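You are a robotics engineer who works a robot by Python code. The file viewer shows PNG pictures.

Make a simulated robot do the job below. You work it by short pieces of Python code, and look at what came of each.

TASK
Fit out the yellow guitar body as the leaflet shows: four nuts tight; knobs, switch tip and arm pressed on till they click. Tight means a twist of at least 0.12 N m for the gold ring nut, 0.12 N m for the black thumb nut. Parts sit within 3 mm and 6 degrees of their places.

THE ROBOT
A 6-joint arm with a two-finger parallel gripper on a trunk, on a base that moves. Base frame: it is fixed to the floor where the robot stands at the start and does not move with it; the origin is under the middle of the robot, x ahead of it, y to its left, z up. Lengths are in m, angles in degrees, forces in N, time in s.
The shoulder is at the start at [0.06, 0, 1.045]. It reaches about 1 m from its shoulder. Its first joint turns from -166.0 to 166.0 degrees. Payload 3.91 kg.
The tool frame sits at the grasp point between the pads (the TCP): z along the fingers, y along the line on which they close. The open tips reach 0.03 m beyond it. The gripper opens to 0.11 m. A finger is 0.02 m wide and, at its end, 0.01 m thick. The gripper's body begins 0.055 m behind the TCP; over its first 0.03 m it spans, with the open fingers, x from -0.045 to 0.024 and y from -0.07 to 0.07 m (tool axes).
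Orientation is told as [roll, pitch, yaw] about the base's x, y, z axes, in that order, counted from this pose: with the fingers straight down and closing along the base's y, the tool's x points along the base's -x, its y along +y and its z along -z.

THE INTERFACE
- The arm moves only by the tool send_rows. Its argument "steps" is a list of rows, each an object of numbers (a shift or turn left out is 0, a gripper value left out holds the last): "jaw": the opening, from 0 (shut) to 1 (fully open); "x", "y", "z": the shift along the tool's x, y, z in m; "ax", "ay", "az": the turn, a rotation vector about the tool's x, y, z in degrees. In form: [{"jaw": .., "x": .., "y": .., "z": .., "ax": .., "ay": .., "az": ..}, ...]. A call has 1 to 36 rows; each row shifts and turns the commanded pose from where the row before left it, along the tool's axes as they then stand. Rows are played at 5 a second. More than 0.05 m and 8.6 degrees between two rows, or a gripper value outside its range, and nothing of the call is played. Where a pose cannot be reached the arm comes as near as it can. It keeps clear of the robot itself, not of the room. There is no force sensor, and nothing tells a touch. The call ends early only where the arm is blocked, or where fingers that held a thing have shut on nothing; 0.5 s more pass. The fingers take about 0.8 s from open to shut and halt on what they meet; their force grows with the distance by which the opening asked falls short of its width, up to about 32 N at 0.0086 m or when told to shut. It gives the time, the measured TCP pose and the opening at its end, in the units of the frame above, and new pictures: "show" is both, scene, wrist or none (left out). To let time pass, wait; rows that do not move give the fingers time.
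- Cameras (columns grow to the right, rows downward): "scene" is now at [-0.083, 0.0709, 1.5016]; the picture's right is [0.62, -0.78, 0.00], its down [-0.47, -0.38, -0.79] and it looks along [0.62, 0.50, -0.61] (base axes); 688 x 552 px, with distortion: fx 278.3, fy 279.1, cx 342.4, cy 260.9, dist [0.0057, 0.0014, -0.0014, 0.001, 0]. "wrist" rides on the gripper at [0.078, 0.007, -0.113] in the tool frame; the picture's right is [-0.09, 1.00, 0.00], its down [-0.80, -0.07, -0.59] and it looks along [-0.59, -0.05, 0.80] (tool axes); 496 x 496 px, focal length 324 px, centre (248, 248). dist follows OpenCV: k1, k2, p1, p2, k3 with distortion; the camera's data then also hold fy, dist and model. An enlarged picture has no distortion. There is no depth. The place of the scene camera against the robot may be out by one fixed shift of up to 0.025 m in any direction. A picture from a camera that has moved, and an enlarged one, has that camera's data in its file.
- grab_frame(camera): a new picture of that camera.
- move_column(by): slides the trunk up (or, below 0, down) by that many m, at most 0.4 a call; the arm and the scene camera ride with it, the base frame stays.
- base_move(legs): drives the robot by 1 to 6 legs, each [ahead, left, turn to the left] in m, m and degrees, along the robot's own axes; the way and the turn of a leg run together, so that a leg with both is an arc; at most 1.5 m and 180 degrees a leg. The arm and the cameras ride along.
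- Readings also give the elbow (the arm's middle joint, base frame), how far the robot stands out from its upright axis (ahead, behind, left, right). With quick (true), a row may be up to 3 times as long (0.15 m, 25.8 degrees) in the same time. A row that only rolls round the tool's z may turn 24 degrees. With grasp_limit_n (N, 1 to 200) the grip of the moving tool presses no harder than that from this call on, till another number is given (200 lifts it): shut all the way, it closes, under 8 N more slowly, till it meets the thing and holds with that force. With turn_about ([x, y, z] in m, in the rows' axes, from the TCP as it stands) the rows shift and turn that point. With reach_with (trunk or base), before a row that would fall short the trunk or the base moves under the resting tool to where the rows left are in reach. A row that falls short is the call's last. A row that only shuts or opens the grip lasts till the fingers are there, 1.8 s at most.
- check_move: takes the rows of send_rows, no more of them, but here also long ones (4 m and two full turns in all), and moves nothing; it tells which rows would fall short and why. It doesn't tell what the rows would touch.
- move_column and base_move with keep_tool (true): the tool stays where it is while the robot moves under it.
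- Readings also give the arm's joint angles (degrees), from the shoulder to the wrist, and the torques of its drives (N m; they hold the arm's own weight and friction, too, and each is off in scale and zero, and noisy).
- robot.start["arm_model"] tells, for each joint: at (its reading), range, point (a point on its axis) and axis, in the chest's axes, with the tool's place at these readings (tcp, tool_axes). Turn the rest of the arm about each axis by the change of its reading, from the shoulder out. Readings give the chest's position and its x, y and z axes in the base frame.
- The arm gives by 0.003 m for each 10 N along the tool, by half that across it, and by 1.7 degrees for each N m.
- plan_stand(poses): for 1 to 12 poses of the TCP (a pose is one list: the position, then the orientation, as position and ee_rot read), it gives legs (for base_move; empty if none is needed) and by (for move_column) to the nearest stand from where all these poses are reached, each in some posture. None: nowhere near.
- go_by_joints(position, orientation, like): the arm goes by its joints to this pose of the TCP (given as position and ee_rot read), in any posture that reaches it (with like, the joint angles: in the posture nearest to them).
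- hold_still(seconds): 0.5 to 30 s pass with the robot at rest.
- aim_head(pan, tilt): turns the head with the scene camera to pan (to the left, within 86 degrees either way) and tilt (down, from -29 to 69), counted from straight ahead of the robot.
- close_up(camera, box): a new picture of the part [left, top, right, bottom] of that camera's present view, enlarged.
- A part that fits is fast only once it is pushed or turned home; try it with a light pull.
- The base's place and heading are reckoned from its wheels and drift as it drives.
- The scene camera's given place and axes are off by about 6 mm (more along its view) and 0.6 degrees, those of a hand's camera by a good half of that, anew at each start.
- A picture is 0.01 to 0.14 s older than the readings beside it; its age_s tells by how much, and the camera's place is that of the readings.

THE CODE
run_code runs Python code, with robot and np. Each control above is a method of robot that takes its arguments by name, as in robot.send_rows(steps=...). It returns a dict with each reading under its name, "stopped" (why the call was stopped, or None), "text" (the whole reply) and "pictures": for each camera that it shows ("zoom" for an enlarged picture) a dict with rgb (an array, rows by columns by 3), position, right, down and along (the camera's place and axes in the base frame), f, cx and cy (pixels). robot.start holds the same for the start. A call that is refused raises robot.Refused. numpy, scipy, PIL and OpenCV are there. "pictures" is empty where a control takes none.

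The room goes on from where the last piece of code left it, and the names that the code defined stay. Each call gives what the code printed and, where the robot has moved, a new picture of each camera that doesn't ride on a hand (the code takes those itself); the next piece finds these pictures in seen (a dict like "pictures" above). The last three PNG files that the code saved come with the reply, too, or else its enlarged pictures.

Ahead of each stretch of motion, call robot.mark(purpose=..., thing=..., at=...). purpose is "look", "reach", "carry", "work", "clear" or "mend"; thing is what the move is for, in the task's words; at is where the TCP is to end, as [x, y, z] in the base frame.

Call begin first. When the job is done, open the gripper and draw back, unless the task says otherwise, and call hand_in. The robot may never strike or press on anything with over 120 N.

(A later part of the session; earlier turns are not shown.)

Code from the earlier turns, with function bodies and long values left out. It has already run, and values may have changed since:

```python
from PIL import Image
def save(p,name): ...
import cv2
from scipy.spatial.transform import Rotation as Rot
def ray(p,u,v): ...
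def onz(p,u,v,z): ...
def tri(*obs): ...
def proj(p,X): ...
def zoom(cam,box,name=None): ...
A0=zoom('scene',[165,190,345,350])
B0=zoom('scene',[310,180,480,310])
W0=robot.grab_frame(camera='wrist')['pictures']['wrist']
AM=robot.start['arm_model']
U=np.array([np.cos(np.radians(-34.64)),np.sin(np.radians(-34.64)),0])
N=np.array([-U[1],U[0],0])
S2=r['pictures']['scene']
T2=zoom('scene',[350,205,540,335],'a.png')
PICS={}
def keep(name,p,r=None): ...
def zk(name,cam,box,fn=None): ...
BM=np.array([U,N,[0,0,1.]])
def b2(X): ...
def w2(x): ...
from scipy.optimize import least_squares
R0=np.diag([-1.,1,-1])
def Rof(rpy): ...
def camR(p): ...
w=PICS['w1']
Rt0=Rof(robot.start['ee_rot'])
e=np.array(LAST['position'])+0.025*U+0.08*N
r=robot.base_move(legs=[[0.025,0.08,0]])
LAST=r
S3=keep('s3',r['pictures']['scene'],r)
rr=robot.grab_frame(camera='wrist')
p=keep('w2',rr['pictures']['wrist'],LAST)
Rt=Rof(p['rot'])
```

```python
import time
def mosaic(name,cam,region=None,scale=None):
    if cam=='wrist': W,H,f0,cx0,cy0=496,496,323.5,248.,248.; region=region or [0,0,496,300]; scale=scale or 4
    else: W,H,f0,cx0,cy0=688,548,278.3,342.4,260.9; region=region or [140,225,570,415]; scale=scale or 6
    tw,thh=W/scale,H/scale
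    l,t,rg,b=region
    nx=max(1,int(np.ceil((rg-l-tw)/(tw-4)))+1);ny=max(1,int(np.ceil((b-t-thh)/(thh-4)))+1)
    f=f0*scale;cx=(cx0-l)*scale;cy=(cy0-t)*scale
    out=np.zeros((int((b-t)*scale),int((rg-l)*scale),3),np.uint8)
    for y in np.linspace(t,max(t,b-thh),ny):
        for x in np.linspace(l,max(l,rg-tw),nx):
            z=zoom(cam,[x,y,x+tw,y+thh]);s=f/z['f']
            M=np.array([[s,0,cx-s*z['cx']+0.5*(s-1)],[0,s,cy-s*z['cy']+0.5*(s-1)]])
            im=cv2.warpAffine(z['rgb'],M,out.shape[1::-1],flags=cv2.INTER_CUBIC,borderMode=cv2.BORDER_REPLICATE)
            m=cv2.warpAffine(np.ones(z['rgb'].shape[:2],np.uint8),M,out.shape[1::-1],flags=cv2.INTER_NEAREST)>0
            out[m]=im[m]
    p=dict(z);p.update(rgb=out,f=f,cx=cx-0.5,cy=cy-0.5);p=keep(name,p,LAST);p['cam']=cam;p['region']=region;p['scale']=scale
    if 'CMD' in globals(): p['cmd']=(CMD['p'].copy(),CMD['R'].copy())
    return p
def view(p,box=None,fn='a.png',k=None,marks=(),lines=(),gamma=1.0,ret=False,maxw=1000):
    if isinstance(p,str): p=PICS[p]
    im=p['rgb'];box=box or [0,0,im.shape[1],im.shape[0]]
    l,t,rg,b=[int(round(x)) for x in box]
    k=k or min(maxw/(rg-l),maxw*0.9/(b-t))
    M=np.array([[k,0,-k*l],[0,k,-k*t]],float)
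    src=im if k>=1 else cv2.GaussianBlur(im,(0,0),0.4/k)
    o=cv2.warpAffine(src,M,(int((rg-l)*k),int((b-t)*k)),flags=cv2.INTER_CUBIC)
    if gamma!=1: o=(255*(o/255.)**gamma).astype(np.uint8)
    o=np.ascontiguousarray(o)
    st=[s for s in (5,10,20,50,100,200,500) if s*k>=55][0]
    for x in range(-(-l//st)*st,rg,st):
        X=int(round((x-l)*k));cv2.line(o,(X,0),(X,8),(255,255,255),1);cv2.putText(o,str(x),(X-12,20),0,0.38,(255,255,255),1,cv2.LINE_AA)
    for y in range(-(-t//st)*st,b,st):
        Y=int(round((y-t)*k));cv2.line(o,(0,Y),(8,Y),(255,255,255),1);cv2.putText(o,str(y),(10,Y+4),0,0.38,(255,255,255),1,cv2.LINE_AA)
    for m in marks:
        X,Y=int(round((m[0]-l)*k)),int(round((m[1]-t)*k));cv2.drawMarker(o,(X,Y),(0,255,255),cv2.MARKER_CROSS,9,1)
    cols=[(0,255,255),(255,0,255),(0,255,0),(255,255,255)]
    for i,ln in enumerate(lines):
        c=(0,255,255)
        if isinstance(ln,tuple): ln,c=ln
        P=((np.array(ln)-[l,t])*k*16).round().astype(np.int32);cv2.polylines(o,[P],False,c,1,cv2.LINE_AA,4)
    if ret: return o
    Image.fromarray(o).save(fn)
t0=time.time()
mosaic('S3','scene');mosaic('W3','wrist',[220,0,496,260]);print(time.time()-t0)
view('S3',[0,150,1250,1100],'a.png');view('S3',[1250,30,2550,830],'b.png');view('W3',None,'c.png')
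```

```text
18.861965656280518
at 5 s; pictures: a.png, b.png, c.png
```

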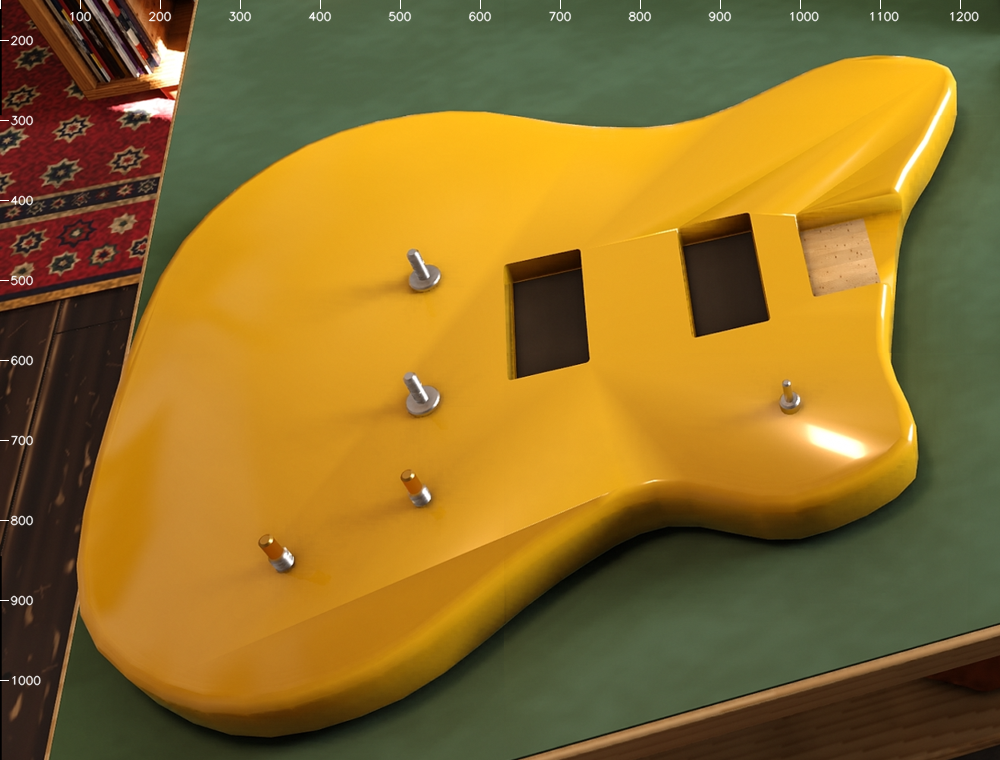

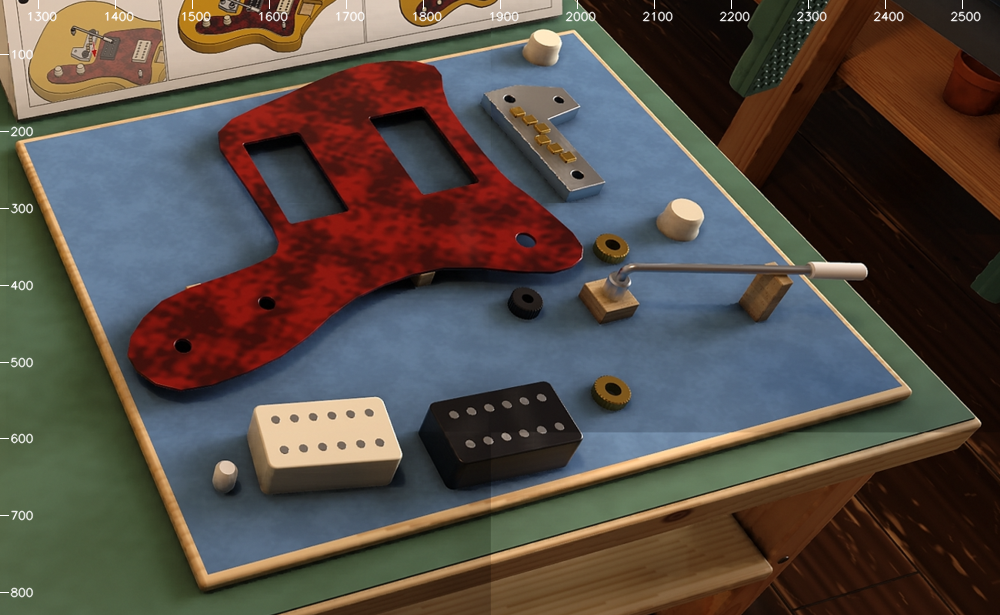

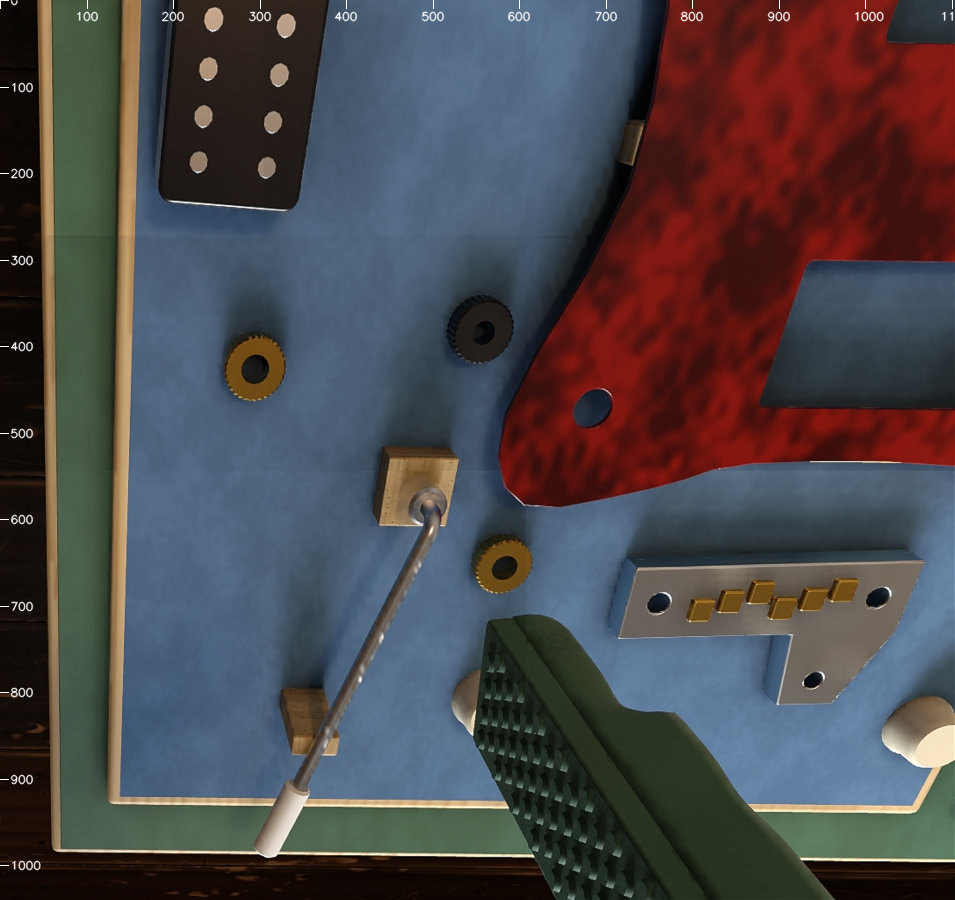

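```python
def blob(p,uv,rad,show=False):
    """centre of the ellipse-like blob round uv, by radial edge search"""
    if isinstance(p,str): p=PICS[p]
    im=cv2.GaussianBlur(p['rgb'],(0,0),0.8).astype(np.float32);c=np.array(uv,float)
    for it in range(3):
        a=np.linspace(0,2*np.pi,48,endpoint=False);rs=np.arange(rad*0.45,rad*1.5,0.2)
        X=(c[0]+np.outer(np.cos(a),rs)).astype(np.float32);Y=(c[1]+np.outer(np.sin(a),rs)).astype(np.float32)
        v=cv2.remap(im,X,Y,cv2.INTER_CUBIC);g=np.linalg.norm(np.gradient(v,axis=1),axis=2)
        i=g.argmax(1);P=np.c_[X[np.arange(48),i],Y[np.arange(48),i]]
        keepi=np.ones(48,bool)
        for j in range(4):
            (ex,ey),(A,B),an=cv2.fitEllipse(P[keepi]);t=np.radians(an);d=P-[ex,ey]
            q=np.c_[d@[np.cos(t),np.sin(t)]/(A/2),d@[-np.sin(t),np.cos(t)]/(B/2)];e=np.abs(np.linalg.norm(q,axis=1)-1)
            keepi=e<=max(np.percentile(e,70),0.03)
        c=np.array([ex,ey])
    return (c,(A,B),float(e[keepi].mean())) if show else c
OBS={}  # (pic,name)->uv
def ob(pic,name,uv,rad=None):
    OBS[(pic,name)]=blob(pic,uv,rad) if rad else np.array(uv,float);return OBS[(pic,name)]
def s3b(x,y): return (1250+x*1.3,30+y*1.3)
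def w3(x,y): return (x*1040/900,y*1040/900)
for i,(x,y) in enumerate([(470,444),(488,440),(506,437),(524,433),(541,430),(558,426)]): ob('S3',f'bk_n{i}',s3b(x,y),6)
for i,(x,y) in enumerate([(454,414),(471,411),(489,408),(506,404),(524,401),(541,397)]): ob('S3',f'bk_f{i}',s3b(x,y),6)
for i,(x,y) in enumerate([(284,450),(304,448),(323,447),(342,445),(361,444),(379,442)]): ob('S3',f'cr_n{i}',s3b(x,y),6)
for i,(x,y) in enumerate([(275,419),(294,418),(313,417),(332,415),(350,414),(369,412)]): ob('S3',f'cr_f{i}',s3b(x,y),6)
for i,(x,y) in enumerate([(213,19),(208,69),(203,116),(198,161)]): ob('W3',f'bk_n{i+2}',w3(x,y),11)
for i,(x,y) in enumerate([(286,25),(279,75),(273,122),(266,167)]): ob('W3',f'bk_f{i+2}',w3(x,y),11)
for z in (0.89,0.9,0.91):
  for pic in ('S3','W3'):
    Q={n:b2(onz(PICS[pic],*uv,z)) for (pp,n),uv in OBS.items() if pp==pic}
    d=Q['bk_n5']+Q['bk_f5']-Q['bk_n2']-Q['bk_f2']
    print(z,pic,(Q['bk_n2']+Q['bk_n3']+Q['bk_f2']+Q['bk_f3'])/4,np.degrees(np.arctan2(d[1],d[0])),np.linalg.norm(d)/6,np.linalg.norm(Q['bk_n4']-Q['bk_f4']))
PSI0=34.64
def Rpsi(psi,tilt=(0,0)): return Rot.from_rotvec(w2([tilt[0],tilt[1],0]),degrees=True).as_matrix()@Rof([0,0,psi-PSI0])
def psi_of(R): 
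    y=b2(R[:,1]);return np.degrees(np.arctan2(-y[0],y[1]))
CMD={'p':np.array(LAST['position'],float),'R':Rof([-0.08,-0.03,-29.0]),'psi':-29.0+PSI0,'jaw':0.11,'tilt':None}
_e=b2(Rot.from_matrix(CMD['R']@Rpsi(CMD['psi']).T).as_rotvec(degrees=True));CMD['tilt']=_e[:2]
TILT=np.zeros(2)
LOG=[]
def plan(wps,v=0.04,w=8.0,smooth=1.6):
    """wps: list of dicts/tuples (u,n,z,psi,jaw[m],v) in the bench frame"""
    cur=np.r_[b2(CMD['p']),CMD['psi'],CMD['jaw'],CMD['tilt']];K=[cur];T=[0]
    for wp in wps:
        wp=list(wp)+[None]*(6-len(wp));nx=K[-1].copy()
        for i in range(5):
            if wp[i] is not None: nx[i]=wp[i]
        nx[5:7]=TILT
        vv=wp[5] or v
        dt=max(np.linalg.norm(nx[:3]-K[-1][:3])/vv,abs(nx[3]-K[-1][3])/w,0.3);K.append(nx);T.append(T[-1]+dt)
    K=np.array(K);n=int(np.ceil(T[-1]+smooth-1e-6));sm=n-T[-1]
    out=[]
    for i in range(1,n+1):
        ts=np.linspace(i-sm,i,25);out.append([np.interp(ts,T,K[:,j]).mean() for j in range(7)])
    return np.array(out)
def rows_of(P):
    p,R=CMD['p'].copy(),CMD['R'].copy();rows=[];st=[]
    for s in P:
        p2=w2(s[:3]);R2=Rpsi(s[3],s[5:7]);d=R.T@(p2-p);a=Rot.from_matrix(R.T@R2).as_rotvec(degrees=True)
        row={'jaw':float(np.clip(s[4]/0.11,0,1))}
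        for k,x in zip(('x','y','z'),d):
            if abs(x)>2e-7: row[k]=round(float(x),7)
        for k,x in zip(('ax','ay','az'),a):
            if abs(x)>1e-5: row[k]=round(float(x),5)
        rows.append(row);p,R=p2,R2;st.append(dict(p=p2,R=R2,psi=s[3],jaw=s[4],tilt=s[5:7].copy()))
    return rows,st
def report(r):
    pos=b2(r['position']);R=Rof(r['ee_rot']);e=b2(Rot.from_matrix(R@CMD['R'].T).as_rotvec(degrees=True))
    print(f"t={r['t']} stop={r['stopped']} cmd={b2(CMD['p'])} psi={CMD['psi']:.1f} read-cmd(mm)={np.round((pos-b2(CMD['p']))*1000,1)} rot={np.round(e,2)} grip={r['grip_width']} chestz={r['chest position'][2]}\n   q={r['joint angles']} tq={r['joint torques']}")
def play(P,**kw):
    global LAST
    rows,st=rows_of(P)
    for i in range(0,len(rows),36):
        r=robot.send_rows(steps=rows[i:i+36],**kw);LAST=r
        CMD.update(st[min(i+36,len(rows))-1]);LOG.append((dict(CMD),{k:v for k,v in r.items() if k!='pictures'}))
        report(r)
        if r['stopped']: print(r['text']);raise RuntimeError('stopped')
    return r
def go(wps,v=0.04,w=8.0,smooth=1.6,**kw): return play(plan(wps,v,w,smooth),**kw)
def jaw(wd,**kw):
    return play(np.array([np.r_[b2(CMD['p']),CMD['psi'],wd,CMD['tilt']]]),**kw)
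def chk(wps,**kw):
    rows,_=rows_of(plan(wps,**kw));print(len(rows),robot.check_move(steps=rows[:36])['text'])
def mark(purpose,thing,at): robot.mark(purpose=purpose,thing=thing,at=[round(float(x),4) for x in w2(np.array(at[:3],float))])
chk([(0.262,0.635,0.99,-4,0.06)])
```

```text
0.89 S3 [0.2835 0.6587 0.89  ] -3.5787889943158016 0.010409360876504665 0.01864368761890427
0.89 W3 [0.2646 0.6354 0.89  ] -3.2292129764846136 0.01006637537709628 0.018111415006854936
0.9 S3 [0.2772 0.6538 0.9   ] -3.5787889943154325 0.010235058115679072 0.018331502628634786
0.9 W3 [0.2646 0.6344 0.9   ] -3.229212976484613 0.00977602708240067 0.01758902057342976
0.91 S3 [0.2708 0.6489 0.91  ] -3.578788994315582 0.010060755354853465 0.018019317638365076
0.91 W3 [0.2645 0.6333 0.91  ] -3.2292129764843804 0.009485678787705084 0.017066626140004367
6 every row is in reach
at 5 s; pictures: scene
```

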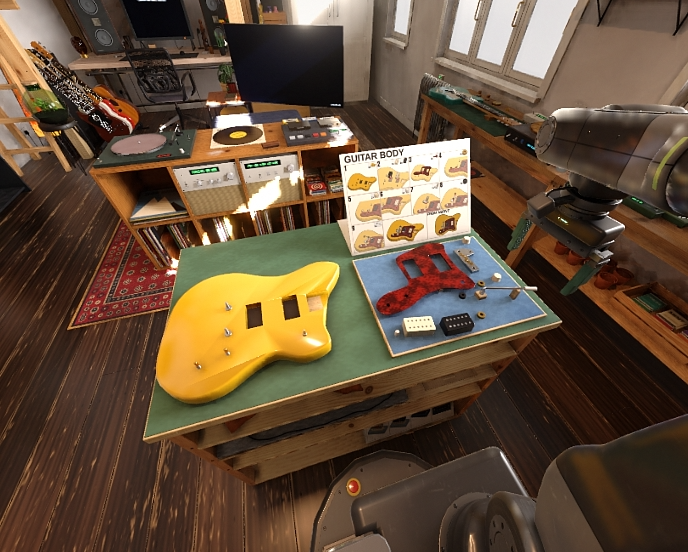

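```python
mark('reach','black pickup',(0.2646,0.635,0.913))
go([(0.2646,0.635,0.975,-3.3,0.06)])
mosaic('W4','wrist',[130,0,496,290])
view('W4',None,'a.png')
```

```text
t=7.4 stop=None cmd=[0.2646 0.635  0.975 ] psi=-3.3 read-cmd(mm)=[-0.1 -2.7  1.6] rot=[-0.21 -0.19  0.44] grip=0.0599 chestz=1.0443
   q=[-75.6, 26.9, 0.0, 103.2, -0.2, 50.0, 79.1] tq=[0.18, -14.93, 0.17, -5.32, -0.82, -0.03, -0.12]
at 7 s; pictures: scene, a.png
```

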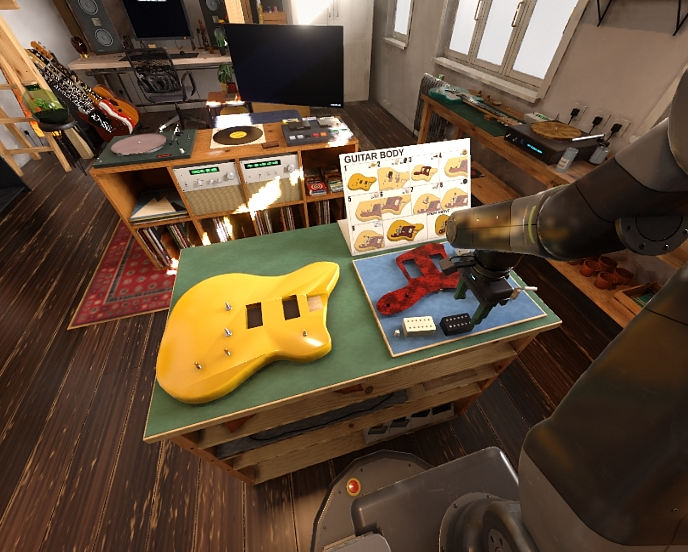

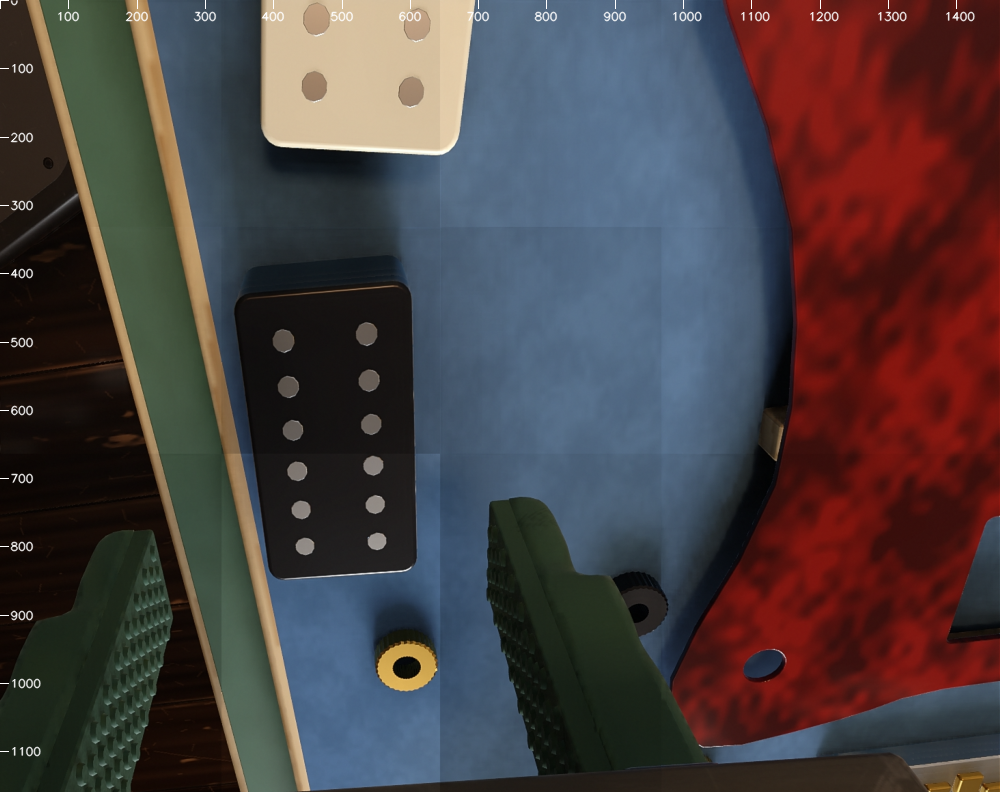

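```python
def fk(q):
    R=np.array(AM['tool_axes'],float).T;R=Rot.from_matrix(R).as_matrix();p=np.array(AM['tcp'],float)
    for j in range(6,-1,-1):
        a=np.array(AM['axis'][j],float)
        if not a.any(): continue
        Rj=Rot.from_rotvec(a/np.linalg.norm(a)*np.radians(q[j]-AM['at'][j])).as_matrix();c=np.array(AM['point'][j])
        p=c+Rj@(p-c);R=Rj@R
    return p,R
CH_p=np.array([0.1888,0.194,1.0443]);CH_R=Rot.from_matrix(np.array([[0.8279,-0.5608,-0.0001],[0.5608,0.8279,-0.0012],[0.0008,0.0009,1.0]]).T).as_matrix()
def fkw(q,dz=0):
    p,R=fk(q);return CH_p+[0,0,dz]+CH_R@p,CH_R@R
print(LAST['text'])
TC=np.array([0.078,0.0065,-0.1133]);RC=Rot.from_matrix(np.array([[-0.087,-0.802,-0.591],[0.996,-0.0705,-0.051],[0,-0.593,0.805]])).as_matrix()
def cmp(n):
    p=PICS[n];a,R=fkw(p['q']);Rc=Rot.from_matrix(camR(p)).as_matrix()@RC.T
    f=lambda R:np.round(b2(Rot.from_matrix(R@Rpsi(0).T).as_rotvec(degrees=True)),2)
    print(n,'fk',b2(a),f(R),'\n   read',b2(p['tcp']),f(Rof(p['rot'])),'\n   cam',b2(p['position']-Rc@TC),f(Rc))
cmp('w2');cmp('W4')
def w4(x,y): return (x*1.464,y*1.464)
for i,(x,y) in enumerate([(283,340),(288,386),(293,430),(297,471),(301,510),(305,546)]): ob('W4',f'bk_n{i}',w4(x,y),15)
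for i,(x,y) in enumerate([(366,334),(369,380),(371,424),(373,465),(375,504),(377,541)]): ob('W4',f'bk_f{i}',w4(x,y),15)
for n,(x,y) in {'cr_n4':(316,19),'cr_n5':(314,86),'cr_f4':(417,24),'cr_f5':(411,91)}.items(): ob('W4',n,w4(x,y),20)
for n in ['bk_n2','bk_n5','bk_f2','bk_f5']:
    X,e=tri((PICS['W3'],*OBS['W3',n]),(PICS['W4'],*OBS['W4',n]));print(n,b2(X),e)
for z in (0.89,0.895,0.9):
    pic='W4';Q={n:b2(onz(PICS[pic],*uv,z)) for (pp,n),uv in OBS.items() if pp==pic}
    d=Q['bk_n5']+Q['bk_f5']-Q['bk_n0']-Q['bk_f0']
    print(z,pic,(Q['bk_n2']+Q['bk_n3']+Q['bk_f2']+Q['bk_f3'])/4,np.degrees(np.arctan2(d[1],d[0])),np.linalg.norm(d)/10,np.linalg.norm(Q['bk_n4']-Q['bk_f4']))
mosaic('S4','scene',[410,260,524,351]);view('S4',None,'a.png');print(PICS['S4']['position'],PICS['S3']['position'],PICS['S4']['along'],PICS['S3']['along'])
```

```text
t: 7.4
position: [0.577, 0.3699, 0.9766]
ee_rot: [-0.2, -0.2, -37.5]
grip_width: 0.0599
joint angles: [-75.6, 26.9, 0.0, 103.2, -0.2, 50.0, 79.1]
joint torques: [0.18, -14.93, 0.17, -5.32, -0.82, -0.03, -0.12]
elbow: [0.351, 0.259, 1.4508]
joints allow a turn about the tool's z of: [90.0, -250.0]
trunk travel left (down, up): [-0.46, 0.08]
robot x, y, heading: [0.1856, 0.1929, -34.2]
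stands out: [0.28, 0.28, 0.435, 0.28]
chest position: [0.1887, 0.1942, 1.0443]
chest axes: [[0.8279, -0.5608, 0.0001], [0.5608, 0.8279, -0.0012], [0.0006, 0.0011, 1.0]]
head pan, tilt: [74.0, 45.0]
w2 fk [0.3391 0.5983 1.1231] [-0.1   0.05  5.73] 
   read [0.3403 0.6011 1.1236] [-0.19 -0.11  5.64] 
   cam [0.3403 0.6001 1.1235] [-0.27 -0.05  5.73]
W4 fk [0.263  0.6321 0.9754] [-0.15 -0.13 -2.84] 
   read [0.2645 0.6323 0.9766] [-0.2  -0.19 -2.86] 
   cam [0.2631 0.6322 0.9759] [-0.13 -0.22 -2.95]
bk_n2 [0.2589 0.6261 0.8925] [0.0005, 0.0005]
bk_n5 [0.2889 0.6243 0.8923] [0.0005, 0.0005]
bk_f2 [0.26   0.644  0.8923] [0.0005, 0.0005]
bk_f5 [0.29   0.6423 0.8923] [0.0005, 0.0005]
0.89 W4 [0.2653 0.6342 0.89  ] -3.2734494482778773 0.01010868844512863 0.01821615770146062
0.895 W4 [0.2632 0.6344 0.895 ] -3.2734494482778693 0.009854573602365213 0.01775823518508411
0.9 W4 [0.2612 0.6346 0.9   ] -3.2734494482777987 0.009600458759601783 0.017300312668707598
[0.128  0.356  1.4872] [0.1282 0.3557 1.4872] [ 0.5419  0.453  -0.708 ] [ 0.5417  0.4531 -0.708 ]
at 7 s; pictures: a.png
```

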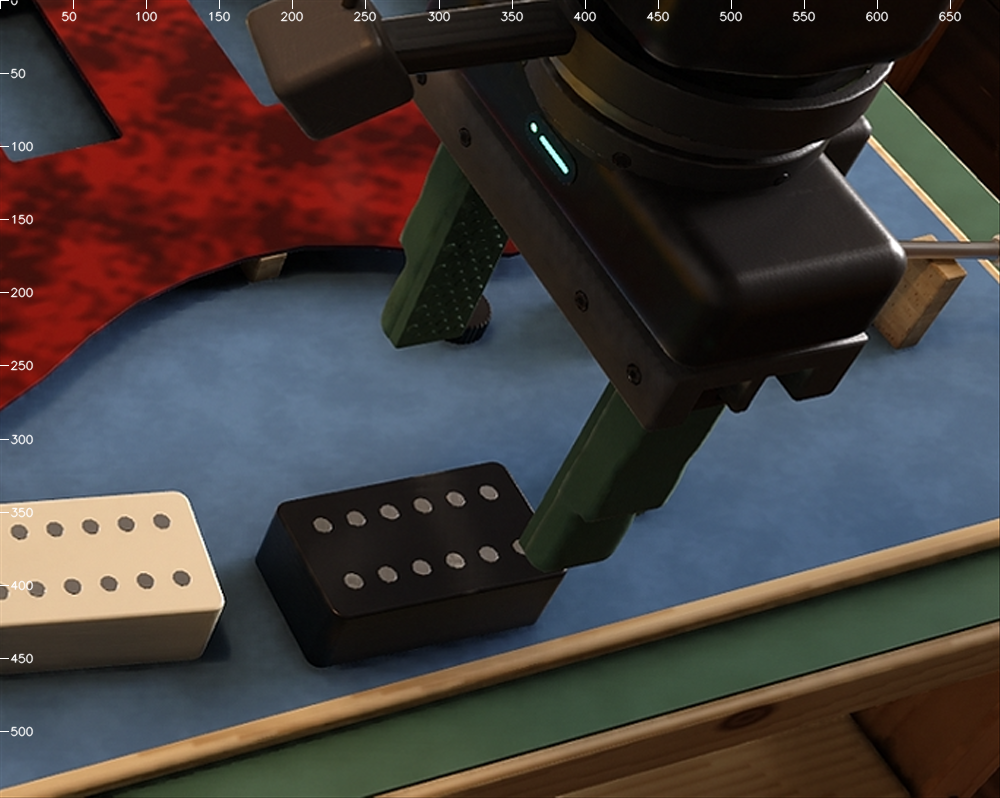

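```python
def sheet(items,fn='a.png',half=40,k=4,cols=3,gamma=1.0):
    ims=[]
    for it in items:
        pic,uv=it[0],it[1];h=it[2] if len(it)>2 else half
        c=np.round(uv).astype(int)
        ims.append(view(pic,[c[0]-h,c[1]-h,c[0]+h,c[1]+h],k=k*half/h,marks=[uv],ret=True,gamma=gamma))
    S=int(2*half*k);ims=[cv2.resize(i,(S,S)) if i.shape[0]!=S or i.shape[1]!=S else i for i in ims]
    while len(ims)%cols: ims.append(np.zeros_like(ims[0]))
    Image.fromarray(np.vstack([np.hstack(ims[i:i+cols]) for i in range(0,len(ims),cols)])).save(fn)
sheet([('w1_l',(279,116)),('w1_l',(321,250)),('w1_r',(128,78)),('w1_r',(111,220)),('W4',w4(153,530)),('W4',w4(173,615)),('W4',w4(490,501)),('W4',w4(487,592))],half=30,k=4.5,cols=4,gamma=0.6)
zk('w4_l','wrist',[135,185,205,255],'b.png');zk('w4_r','wrist',[290,175,360,245],'c.png');
```

```text
at 7 s; pictures: a.png, b.png, c.png
```

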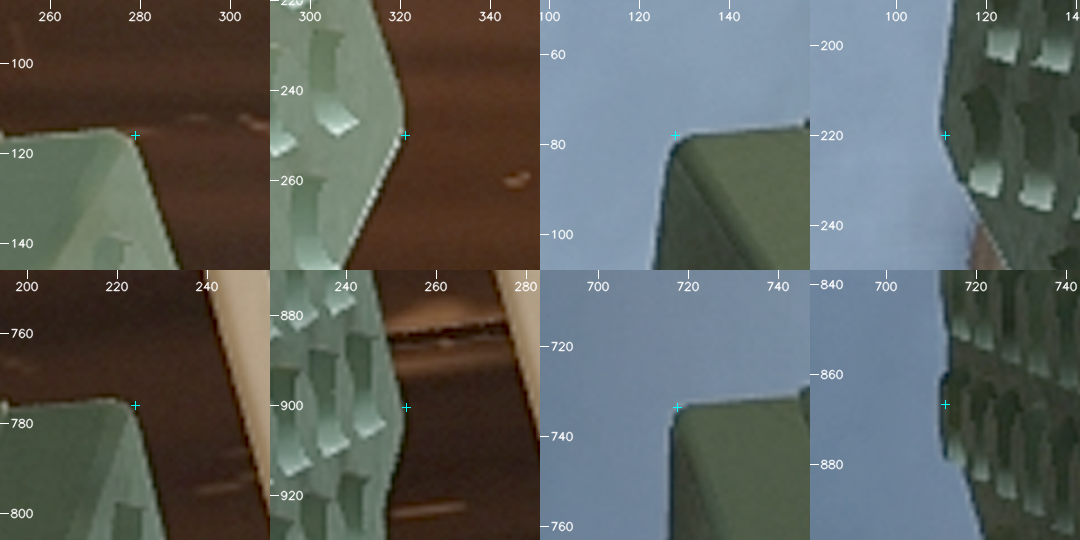

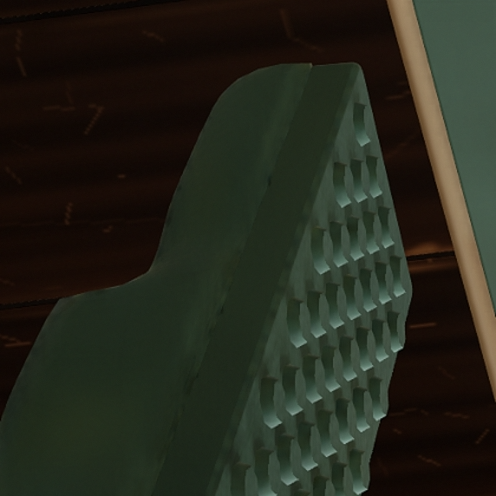

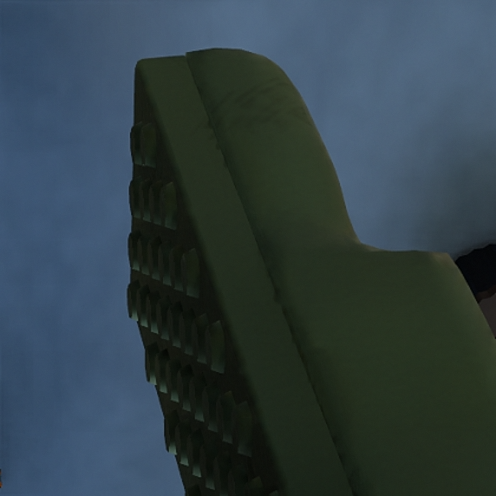

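```python
FOBS=[('w1_l',1,-1,(277.5,114)),('w1_l',-1,-1,(322,246)),('w1_r',1,1,(127,78.5)),('w1_r',-1,1,(110,225)),('W4',1,-1,(223,774)),('W4',-1,-1,(254,900)),('W4',1,1,(716,733.5))]
for n in ('w1_l','w1_r'): PICS[n]['cx']-=0.5;PICS[n]['cy']-=0.5
ob('S3','gold1',s3b(611.5,388.5),10);ob('W3','gold1',w3(255,369),16);ob('W4','gold1',w4(407,667),18)
ob('S3','gold2',s3b(612,245),9);ob('W3','gold2',w3(504,567),14)
ob('S3','blk1',s3b(527,298.5),7);ob('W3','blk1',w3(484,332),13)
ob('S3','pg_sw',s3b(525.5,240),12);ob('W3','pg_sw',w3(593,408),23);ob('W4','pg_sw',w4(765,665),27)
ob('S3','br_a',s3b(577.5,175),7);ob('W3','br_a',w3(659,603),14)
ob('S3','br_b',s3b(510,99),6);ob('W3','br_b',w3(878,597),14)
ob('S3','br_c',s3b(558.5,100),6);ob('W3','br_c',w3(813,680),11)
ks=[k for k in OBS if k[1][:2] not in('bk','cr')]
sheet([(k[0],OBS[k],20 if k[0]=='S3' else 40) for k in ks]+[(k[0],OBS[k],20) for k in [('S3','bk_n0'),('S3','cr_f5'),('W4','bk_n0'),('W4','cr_f5')]],half=40,k=2.6,cols=5)
```

```text
at 7 s; pictures: a.png
```

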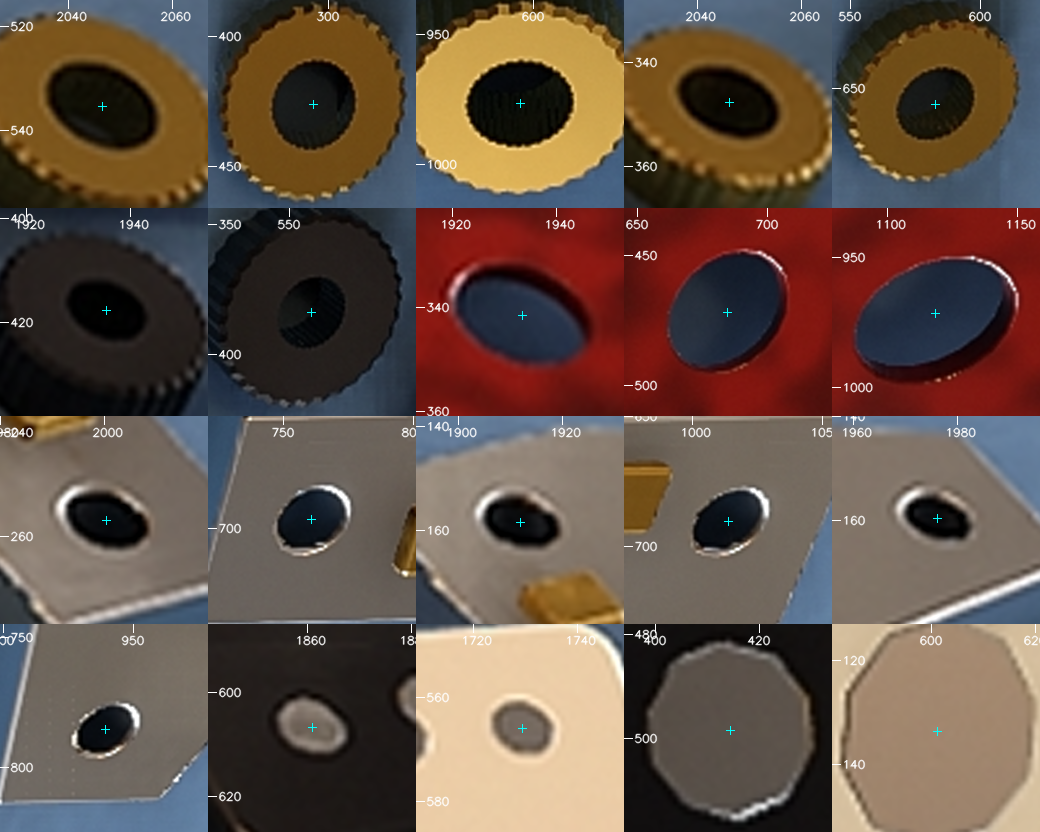

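```python
OBS['S3','pg_sw']=np.array([1933.5,340.7]);OBS['W4','pg_sw']=np.array([1119.,973.5])
from scipy.sparse import lil_matrix
CAL={'he':np.zeros(6),'fing':np.array([0.0095,0.0003,0.03]),'pose':{},'pts':{}}
SAME={'S4':'S3'}   # pictures that share a camera pose
def rv(x): return Rot.from_rotvec(x).as_matrix()
def nominal(key):
    p=PICS[key]
    if p['cam']=='wrist':
        a,R=fkw(p['q'],p['chest'][2]-1.0443 if abs(p['chest'][2]-1.0443)>0.002 else 0);return b2(a),BM@R
    return b2(p['position']),BM@Rot.from_matrix(camR(p)).as_matrix()
def toolpose(pic,d=None):
    key=SAME.get(pic,pic);a,R=nominal(key);d=CAL['pose'].get(key,np.zeros(6)) if d is None else d
    return a+d[:3],rv(d[3:])@R
def campose(pic):
    a,R=toolpose(pic)
    if PICS[pic]['cam']=='wrist': return a+R@(TC+CAL['he'][:3]),R@rv(CAL['he'][3:])@RC
    return a,R
def pix(p,Xc): Xc=np.asarray(Xc);return np.stack([p['cx']+p['f']*Xc[...,0]/Xc[...,2],p['cy']+p['f']*Xc[...,1]/Xc[...,2]],-1)
def P2(pic,X):
    o,R=campose(pic);return pix(PICS[pic],(np.asarray(X,float)-o)@R)
def RAY(pic,uv):
    o,R=campose(pic);p=PICS[pic];uv=np.asarray(uv,float)
    d=np.stack([(uv[...,0]-p['cx'])/p['f'],(uv[...,1]-p['cy'])/p['f'],np.ones(uv.shape[:-1])],-1)@R.T
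    return o,d/np.linalg.norm(d,axis=-1,keepdims=True)
def ONZ(pic,uv,z):
    o,d=RAY(pic,uv);return o+d*((z-o[2])/d[...,2:3])
def TRI(*obs):
    A=np.zeros((3,3));b=np.zeros(3);rs=[]
    for pic,uv in obs:
        o,d=RAY(pic,uv);M=np.eye(3)-np.outer(d,d);A+=M;b+=M@o;rs.append((M,o))
    X=np.linalg.solve(A,b);return X,[round(float(np.linalg.norm(M@(X-o)))*1000,2) for M,o in rs]
def VERT(pic,uv,xy):
    o,d=RAY(pic,uv);t=(np.array(xy[:2])-o[:2])@d[:2]/(d[:2]@d[:2]);X=o+t*d;return round(X[2],4),round(1000*np.linalg.norm(X[:2]-xy[:2]),2)
EXTRA=[]   # functions of the points dict giving weighted residuals
SIG={}
def ba(verbose=True):
    cnt={}
    for (pic,n) in OBS: cnt.setdefault(n,set()).add(pic if n.startswith('T_') and PICS[pic]['cam']=='scene' else ('w' if n.startswith('T_') else SAME.get(pic,pic)))
    names=[n for n in cnt if len(cnt[n])>1];ob_=[(pic,n,uv) for (pic,n),uv in OBS.items() if n in names]
    keys=sorted({SAME.get(o[0],o[0]) for o in ob_}|{PICS[o[0]]['with'] for o in ob_ if o[1].startswith('T_') and PICS[o[0]]['cam']=='scene'});NM={k:nominal(k) for k in keys}
    x0=[CAL['he'],CAL['fing']]+[CAL['pose'].get(k,np.zeros(6)) for k in keys]
    for n in names:
        x0.append(CAL['pts'][n] if n in CAL['pts'] else (np.array([0,0,0.02]) if n.startswith('T_') else TRI(*[(pic,uv) for pic,m,uv in ob_ if m==n])[0]))
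    x0=np.concatenate(x0);k0=9;n0=9+6*len(keys);ni={n:i for i,n in enumerate(names)}
    grp={}
    for pic,n,uv in ob_: grp.setdefault((pic,n.startswith('T_')),[]).append((ni[n],uv,SIG.get((pic,n),SIG.get(n,1.0))*(0.5 if PICS[pic]['cam']=='scene' else 0.7),n))
    grp={k:(np.array([g[0] for g in v]),np.array([g[1] for g in v]),np.array([g[2] for g in v]),[g[3] for g in v]) for k,v in grp.items()}
    def res(x,rep=False):
        he=x[:6];fg=x[6:9];X=x[n0:].reshape(-1,3);out=[he[:3]/0.004,he[3:]/np.radians(0.4),(fg-[0.0097,0.0003,0.03])/[0.0007,0.0004,0.0005]]
        tc=TC+he[:3];rc=rv(he[3:])@RC;C={};TP={}
        for i,k in enumerate(keys):
            d=x[k0+6*i:k0+6*i+6];a,R=NM[k];a=a+d[:3];R=rv(d[3:])@R;TP[k]=(a,R)
            if PICS[k]['cam']=='wrist': out+=[d[:3]/0.0004,d[3:]/np.radians(0.06)];C[k]=(a+R@tc,R@rc)
            else: out+=[d[:3]/0.02,d[3:]/np.radians(0.7)];C[k]=(a,R)
        for pic,sx,sy,uv in FOBS:
            p=PICS[pic];e=pix(p,(np.array([sx*fg[0],sy*(p['grip']/2+fg[1]),fg[2]])-tc)@rc)-uv;out.append(e/2.0)
            if rep and np.abs(e).max()>2: print('finger',pic,sx,sy,e)
        for (pic,isT),(idx,uv,sg,nn) in grp.items():
            Y=X[idx];o,R=C[SAME.get(pic,pic)]
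            if isT: a,Rt=TP[PICS[pic]['with'] if PICS[pic]['cam']=='scene' else SAME.get(pic,pic)];Y=a+Y@Rt.T
            e=pix(PICS[pic],(Y-o)@R)-uv;out.append((e/sg[:,None]).ravel())
            if rep:
                for n,ee,s in zip(nn,e,sg):
                    if np.abs(ee).max()>2.5*s: print('  big',pic,n,np.round(ee,1))
        D={n:X[i] for n,i in ni.items()}
        for f in EXTRA: out.append(np.atleast_1d(f(D)))
        return np.concatenate(out)
    s=least_squares(res,x0,x_scale=0.001,loss='soft_l1',f_scale=2.0);x=s.x
    CAL['he']=x[:6];CAL['fing']=x[6:9]
    for i,k in enumerate(keys): CAL['pose'][k]=x[k0+6*i:k0+6*i+6]
    for n,i in ni.items(): CAL['pts'][n]=x[n0+3*i:n0+3*i+3]
    sd=np.sqrt(np.diag(np.linalg.inv(s.jac.T@s.jac)));CAL['sd']={n:sd[n0+3*i:n0+3*i+3] for n,i in ni.items()}
    if verbose:
        res(x,True);print('cost',round(2*s.cost,1),'dof',len(s.fun)-len(x),'he',np.round(x[:3]*1000,2),np.round(np.degrees(x[3:6]),2),'sd',np.round(sd[:3]*1000,2),np.round(np.degrees(sd[3:6]),2),'fing',x[6:9])
        for k in keys[-(99 if verbose==2 else 99):]: print(' ',k,np.round(CAL['pose'][k][:3]*1000,2),np.round(np.degrees(CAL['pose'][k][3:]),2))
ba()
PT=CAL['pts']
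for n in PT: print(n,PT[n],np.round(CAL['sd'][n]*1000,2))
view('S3',[610,390,990,640],'a.png');view('S3',[1500,500,2030,700],'b.png',gamma=0.6)
```

```text
finger w1_r -1 1 [-0.59   -3.1174]
finger W4 -1 -1 [0.1123 4.117 ]
cost 15.2 dof 57 he [ 3.17  0.43 -2.38] [ 0.07 -0.26  0.11] sd [0.73 0.76 1.02] [0.21 0.21 0.16] fing [0.0097 0.0005 0.03  ]
  S3 [ -4.58 -16.09 -15.08] [0.06 0.27 0.23]
  W3 [0.08 0.17 0.01] [ 0.01 -0.    0.01]
  W4 [-0.08 -0.17 -0.  ] [-0.   -0.   -0.02]
bk_n0 [0.2362 0.6266 0.8947] [0.74 0.46 1.6 ]
bk_n1 [0.2461 0.626  0.8947] [0.76 0.46 1.59]
bk_n2 [0.2561 0.6255 0.8949] [0.77 0.47 1.58]
bk_n3 [0.2661 0.6249 0.8948] [0.79 0.48 1.56]
bk_n4 [0.276  0.6243 0.8948] [0.81 0.49 1.54]
bk_n5 [0.286  0.6237 0.8947] [0.83 0.5  1.53]
bk_f0 [0.2372 0.6445 0.8947] [0.75 0.46 1.65]
bk_f1 [0.2471 0.644  0.8947] [0.77 0.46 1.63]
bk_f2 [0.2571 0.6434 0.8947] [0.78 0.47 1.6 ]
bk_f3 [0.2671 0.6428 0.8949] [0.8  0.47 1.58]
bk_f4 [0.2771 0.6422 0.8948] [0.81 0.48 1.56]
bk_f5 [0.2871 0.6417 0.8947] [0.83 0.5  1.54]
cr_n4 [0.1818 0.6416 0.8948] [0.7  0.47 1.7 ]
cr_n5 [0.1918 0.6397 0.8945] [0.7  0.46 1.68]
cr_f4 [0.1853 0.6593 0.8944] [0.7  0.49 1.75]
cr_f5 [0.1951 0.6574 0.8945] [0.7  0.48 1.73]
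gold1 [0.3413 0.646  0.8752] [1.   0.64 1.6 ]
gold2 [0.4037 0.7367 0.8748] [1.29 0.97 2.  ]
blk1 [0.33   0.7131 0.8765] [1.01 0.73 1.76]
pg_sw [0.3499 0.7494 0.8819] [1.08 0.8  1.73]
br_a [0.4145 0.7913 0.8777] [1.44 1.23 2.23]
br_b [0.4117 0.8656 0.8774] [1.61 1.71 2.57]
br_c [0.4434 0.8561 0.8772] [1.82 1.81 2.72]
at 7 s; pictures: a.png, b.png
```

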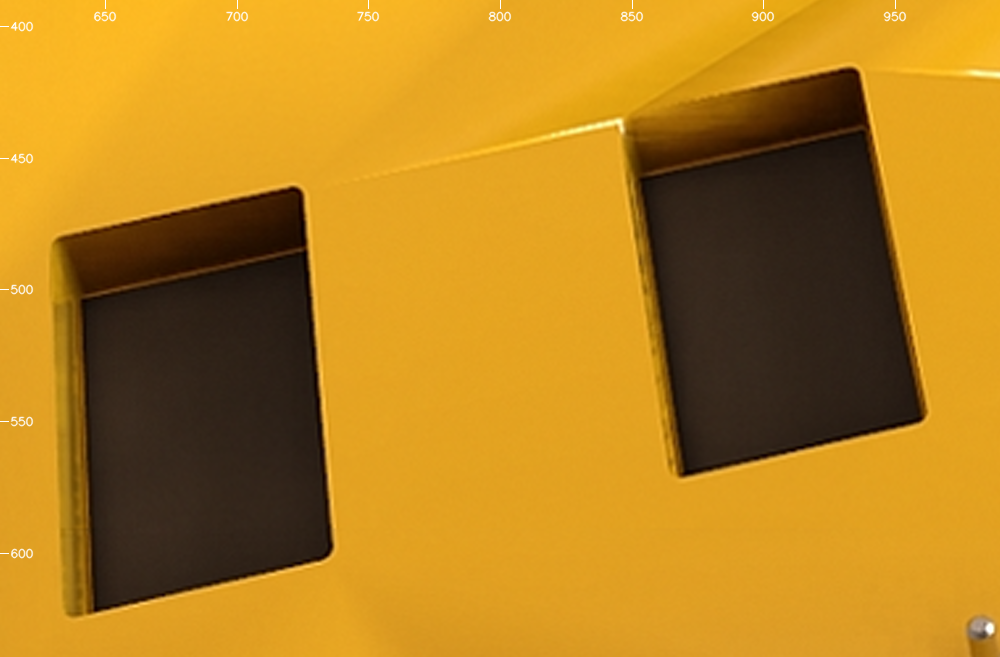

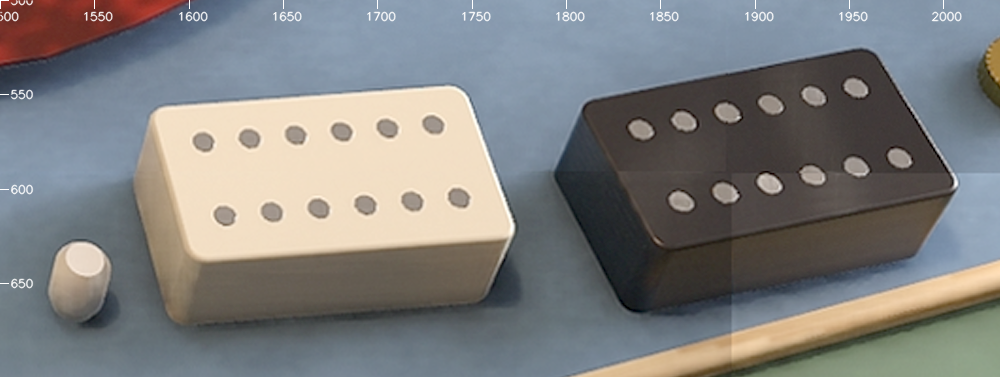

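```python
for n,p in (('A0',A0),('B0',B0)):
    keep(n,p,robot.start)['cam']='scene'
for n in ('A0','B0','s2_pu','s2_br','s2_pots','s2_studs','s2_sw','s2_pg'): PICS[n]['cx']-=0.5;PICS[n]['cy']-=0.5
SAME.update({'B0':'A0','s2_br':'s2_pu','s2_pots':'s2_pu','s2_studs':'s2_pu','s2_sw':'s2_pu','s2_pg':'s2_pu'})
for n,uv in {'bk_n0':(466,278),'bk_n5':(610,251),'bk_f0':(441,234),'bk_f5':(583,209),'cr_n0':(165,287),'cr_n5':(319,276),'cr_f0':(151,241),'cr_f5':(303,231)}.items(): ob('s2_pu',n,uv,7)
ob('s2_pu','blk1',(566,66),9)
for n,uv in {'br_a':(438,407),'br_b':(276,232),'br_c':(398,234)}.items(): ob('s2_br',n,uv,12)
for n,uv in {'cr_n0':(210,392.5),'cr_n5':(270,387),'cr_f0':(205,377),'cr_f5':(263.5,372),'gold1':(427,368),'blk1':(380,325),'br_a':(423.5,261.5),'br_b':(386.5,224),'br_c':(418.5,224)}.items(): ob('B0',n,uv);SIG['B0',n]=1.5
def s3a(x,y): return (x*1.25,150+y*1.25)
ob('S3','pot1',s3a(266.5,539.5));ob('S3','pot2',s3a(408,474.5));ob('S3','stud1',s3a(410.5,377));ob('S3','stud2',s3a(413.5,252.5));ob('S3','sw',(983,628.3))
ob('s2_pots','pot1',(126,384));ob('s2_pots','pot2',(448,248));ob('s2_pots','stud1',(446,41));ob('s2_studs','stud2',(176,141));ob('s2_sw','sw',(406,423))
ob('A0','pot1',(179.5,346));ob('A0','pot2',(251,322));ob('A0','stud1',(252,285));ob('A0','stud2',(255,238));ob('A0','sw',(445,286))
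ks=[(pp,n) for n in ('pot1','pot2','stud1','stud2','sw') for (pp,m) in OBS if m==n]
ks=[ks[3*i+j] for j in range(3) for i in range(5)]+[k for k in OBS if k[0]=='B0']
sheet([(k[0],OBS[k],{'S3':16,'A0':10,'B0':10}.get(k[0],32)) for k in ks],half=40,k=2.6,cols=5)
```

```text
at 7 s; pictures: a.png
```

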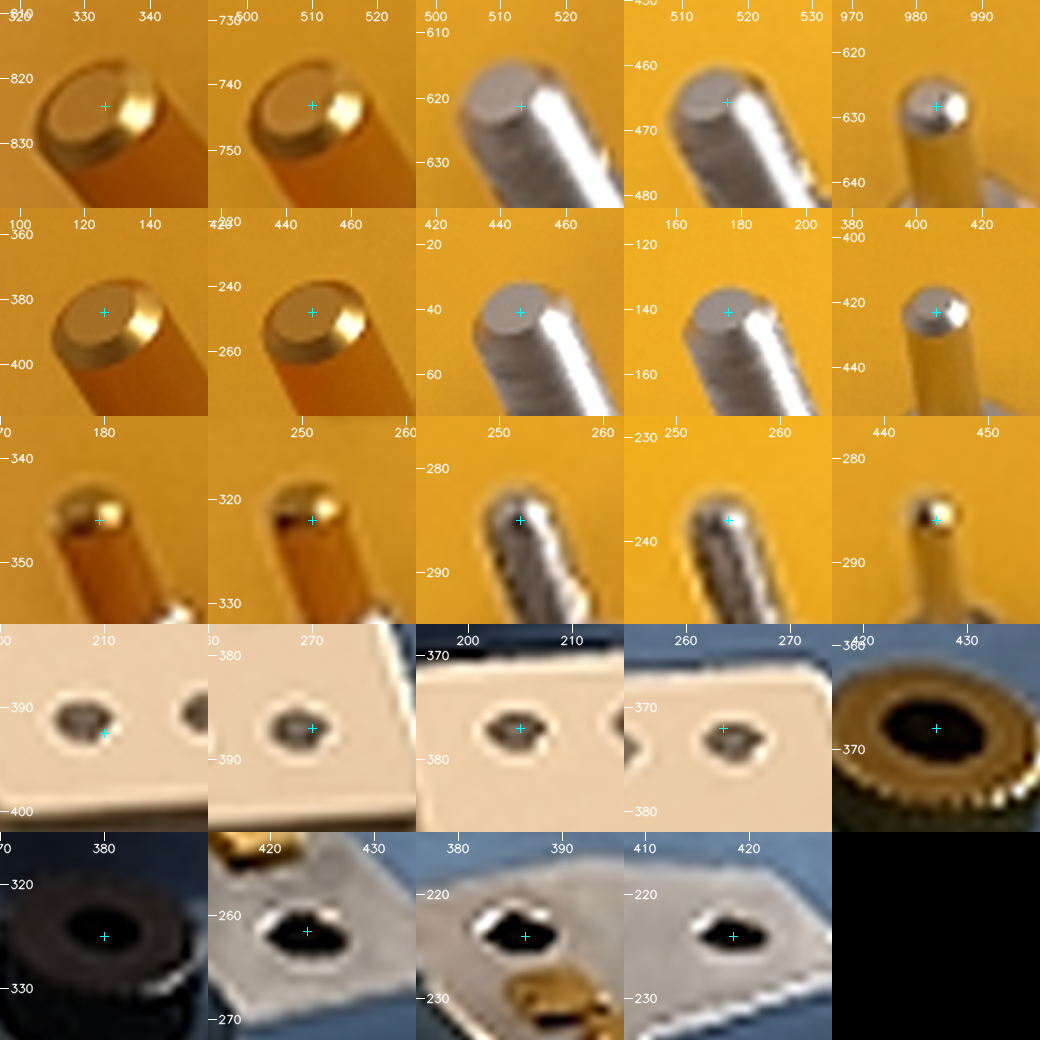

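```python
for n,uv in {'pot1':(331,824),'pot2':(508.2,742.2),'stud1':(510.2,619),'stud2':(514.3,464.5),'sw':(982.6,627.5)}.items(): ob('S3',n,uv)
ob('s2_pots','pot1',(124.7,383.5));ob('s2_pots','pot2',(447,247.3));ob('s2_pots','stud1',(445,39.8));ob('s2_studs','stud2',(175.3,140.3));ob('s2_sw','sw',(405.3,420.5))
for n,uv in {'pot1':(178.5,344.6),'pot2':(250,320.5),'stud1':(251.3,283),'stud2':(254,236),'sw':(444.5,284.8)}.items(): ob('A0',n,uv)
for n,uv in {'cr_n0':(208,391.5),'cr_n5':(268.5,387.3),'cr_f0':(204.7,377.3),'cr_f5':(264.4,373.3),'gold1':(426.7,368.2),'blk1':(379.9,324.4),'br_a':(423.5,261.9),'br_b':(385.8,223.5),'br_c':(418.3,223.6)}.items(): ob('B0',n,uv);SIG['B0',n]=1
EXTRA.append(lambda D:[(D['pot1'][2]-D['pot2'][2])/0.0001,(D['stud1'][2]-D['stud2'][2])/0.0001,(D['gold1'][2]-D['gold2'][2])/0.0001,(D['br_a'][2]-D['br_b'][2])/0.0002,(D['cr_f0'][2]-D['bk_f5'][2])/0.0001,(D['cr_n0'][2]-D['bk_n5'][2])/0.0001])
ba()
for n in ('pot1','pot2','stud1','stud2','sw','bk_n0','bk_f5','gold1','blk1'): print(n,PT[n],np.round(CAL['sd'][n]*1000,2))
print('pot base',VERT('s2_pots',(166,449),PT['pot1']),VERT('s2_pots',(479,314),PT['pot2']),VERT('s2_sw',(415,483),PT['sw']))
ZB=VERT('s2_pots',(166,449),PT['pot1'])[0]
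c1=ONZ('S3',[(629.5,480.5),(725,459.5),(737,601.5),(635,625)],ZB);c2=ONZ('S3',[(846,434.5),(936.5,414.5),(963,549.5),(865,572.5)],ZB)
for c in (c1,c2): print(c,c.mean(0),np.linalg.norm(c-np.roll(c,1,0),axis=1))
print('floor',VERT('S3',(641,504),c1[0]),VERT('S3',(852.5,457),c2[0]))
zt=PT['bk_n0'][2]-0.0004
k=ONZ('S3',[(1809,553),(1961,523),(2011,599),(1848,635)],zt);print(k,k.mean(0),np.linalg.norm(k-np.roll(k,1,0),axis=1))
print('bottom',VERT('S3',(1830,667),k[3]),VERT('S3',(1792,589),k[0]))
```

```text
finger w1_r -1 1 [-0.5075 -3.2835]
finger W4 -1 -1 [0.0884 4.1282]
cost 28.5 dof 118 he [ 3.18  0.62 -2.41] [ 0.11 -0.26  0.16] sd [0.68 0.66 1.01] [0.18 0.18 0.15] fing [0.0097 0.0005 0.03  ]
  A0 [ -4.12 -14.9  -12.36] [-0.22  0.23  0.37]
  S3 [ -5.45 -15.05 -14.6 ] [-0.02  0.23  0.16]
  W3 [0.07 0.21 0.  ] [ 0.01 -0.    0.01]
  W4 [-0.06 -0.19  0.01] [ 0.   -0.   -0.03]
  s2_pu [ -5.25 -16.37 -15.36] [0.06 0.24 0.18]
pot1 [-0.3281  0.6765  0.9223] [2.77 2.34 2.94]
pot2 [-0.2702  0.6916  0.9223] [2.43 2.25 2.94]
stud1 [-0.2699  0.7413  0.9245] [2.47 2.72 3.2 ]
stud2 [-0.2699  0.8151  0.9245] [2.49 3.09 3.2 ]
sw [-0.1004  0.6937  0.9205] [1.57 1.76 2.46]
bk_n0 [0.2362 0.6265 0.8946] [0.7  0.44 1.52]
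bk_f5 [0.2871 0.6416 0.8947] [0.79 0.47 1.51]
gold1 [0.3413 0.6459 0.8752] [0.95 0.58 1.57]
blk1 [0.33   0.713  0.8764] [0.95 0.68 1.63]
pot base (np.float64(0.8992), np.float64(0.02)) (np.float64(0.8992), np.float64(0.01)) (np.float64(0.8993), np.float64(0.02))
[[-0.2311  0.8151  0.8992]
 [-0.1918  0.8155  0.8992]
 [-0.1916  0.744   0.8992]
 [-0.2307  0.7439  0.8992]] [-0.2113  0.7797  0.8992] [0.0712 0.0393 0.0715 0.0391]
[[-0.1408  0.8152  0.8992]
 [-0.1018  0.8156  0.8992]
 [-0.1018  0.7443  0.8992]
 [-0.1413  0.7439  0.8992]] [-0.1214  0.7797  0.8992] [0.0712 0.0391 0.0713 0.0395]
floor (np.float64(0.8819), np.float64(0.55)) (np.float64(0.8831), np.float64(0.26))
[[0.2293 0.6546 0.8942]
 [0.2969 0.651  0.8942]
 [0.2956 0.6141 0.8942]
 [0.2249 0.6169 0.8942]] [0.2617 0.6342 0.8942] [0.038  0.0677 0.0369 0.0707]
bottom (np.float64(0.8692), np.float64(0.61)) (np.float64(0.8671), np.float64(0.36))
at 7 s; pictures: none, as the robot has not moved
```

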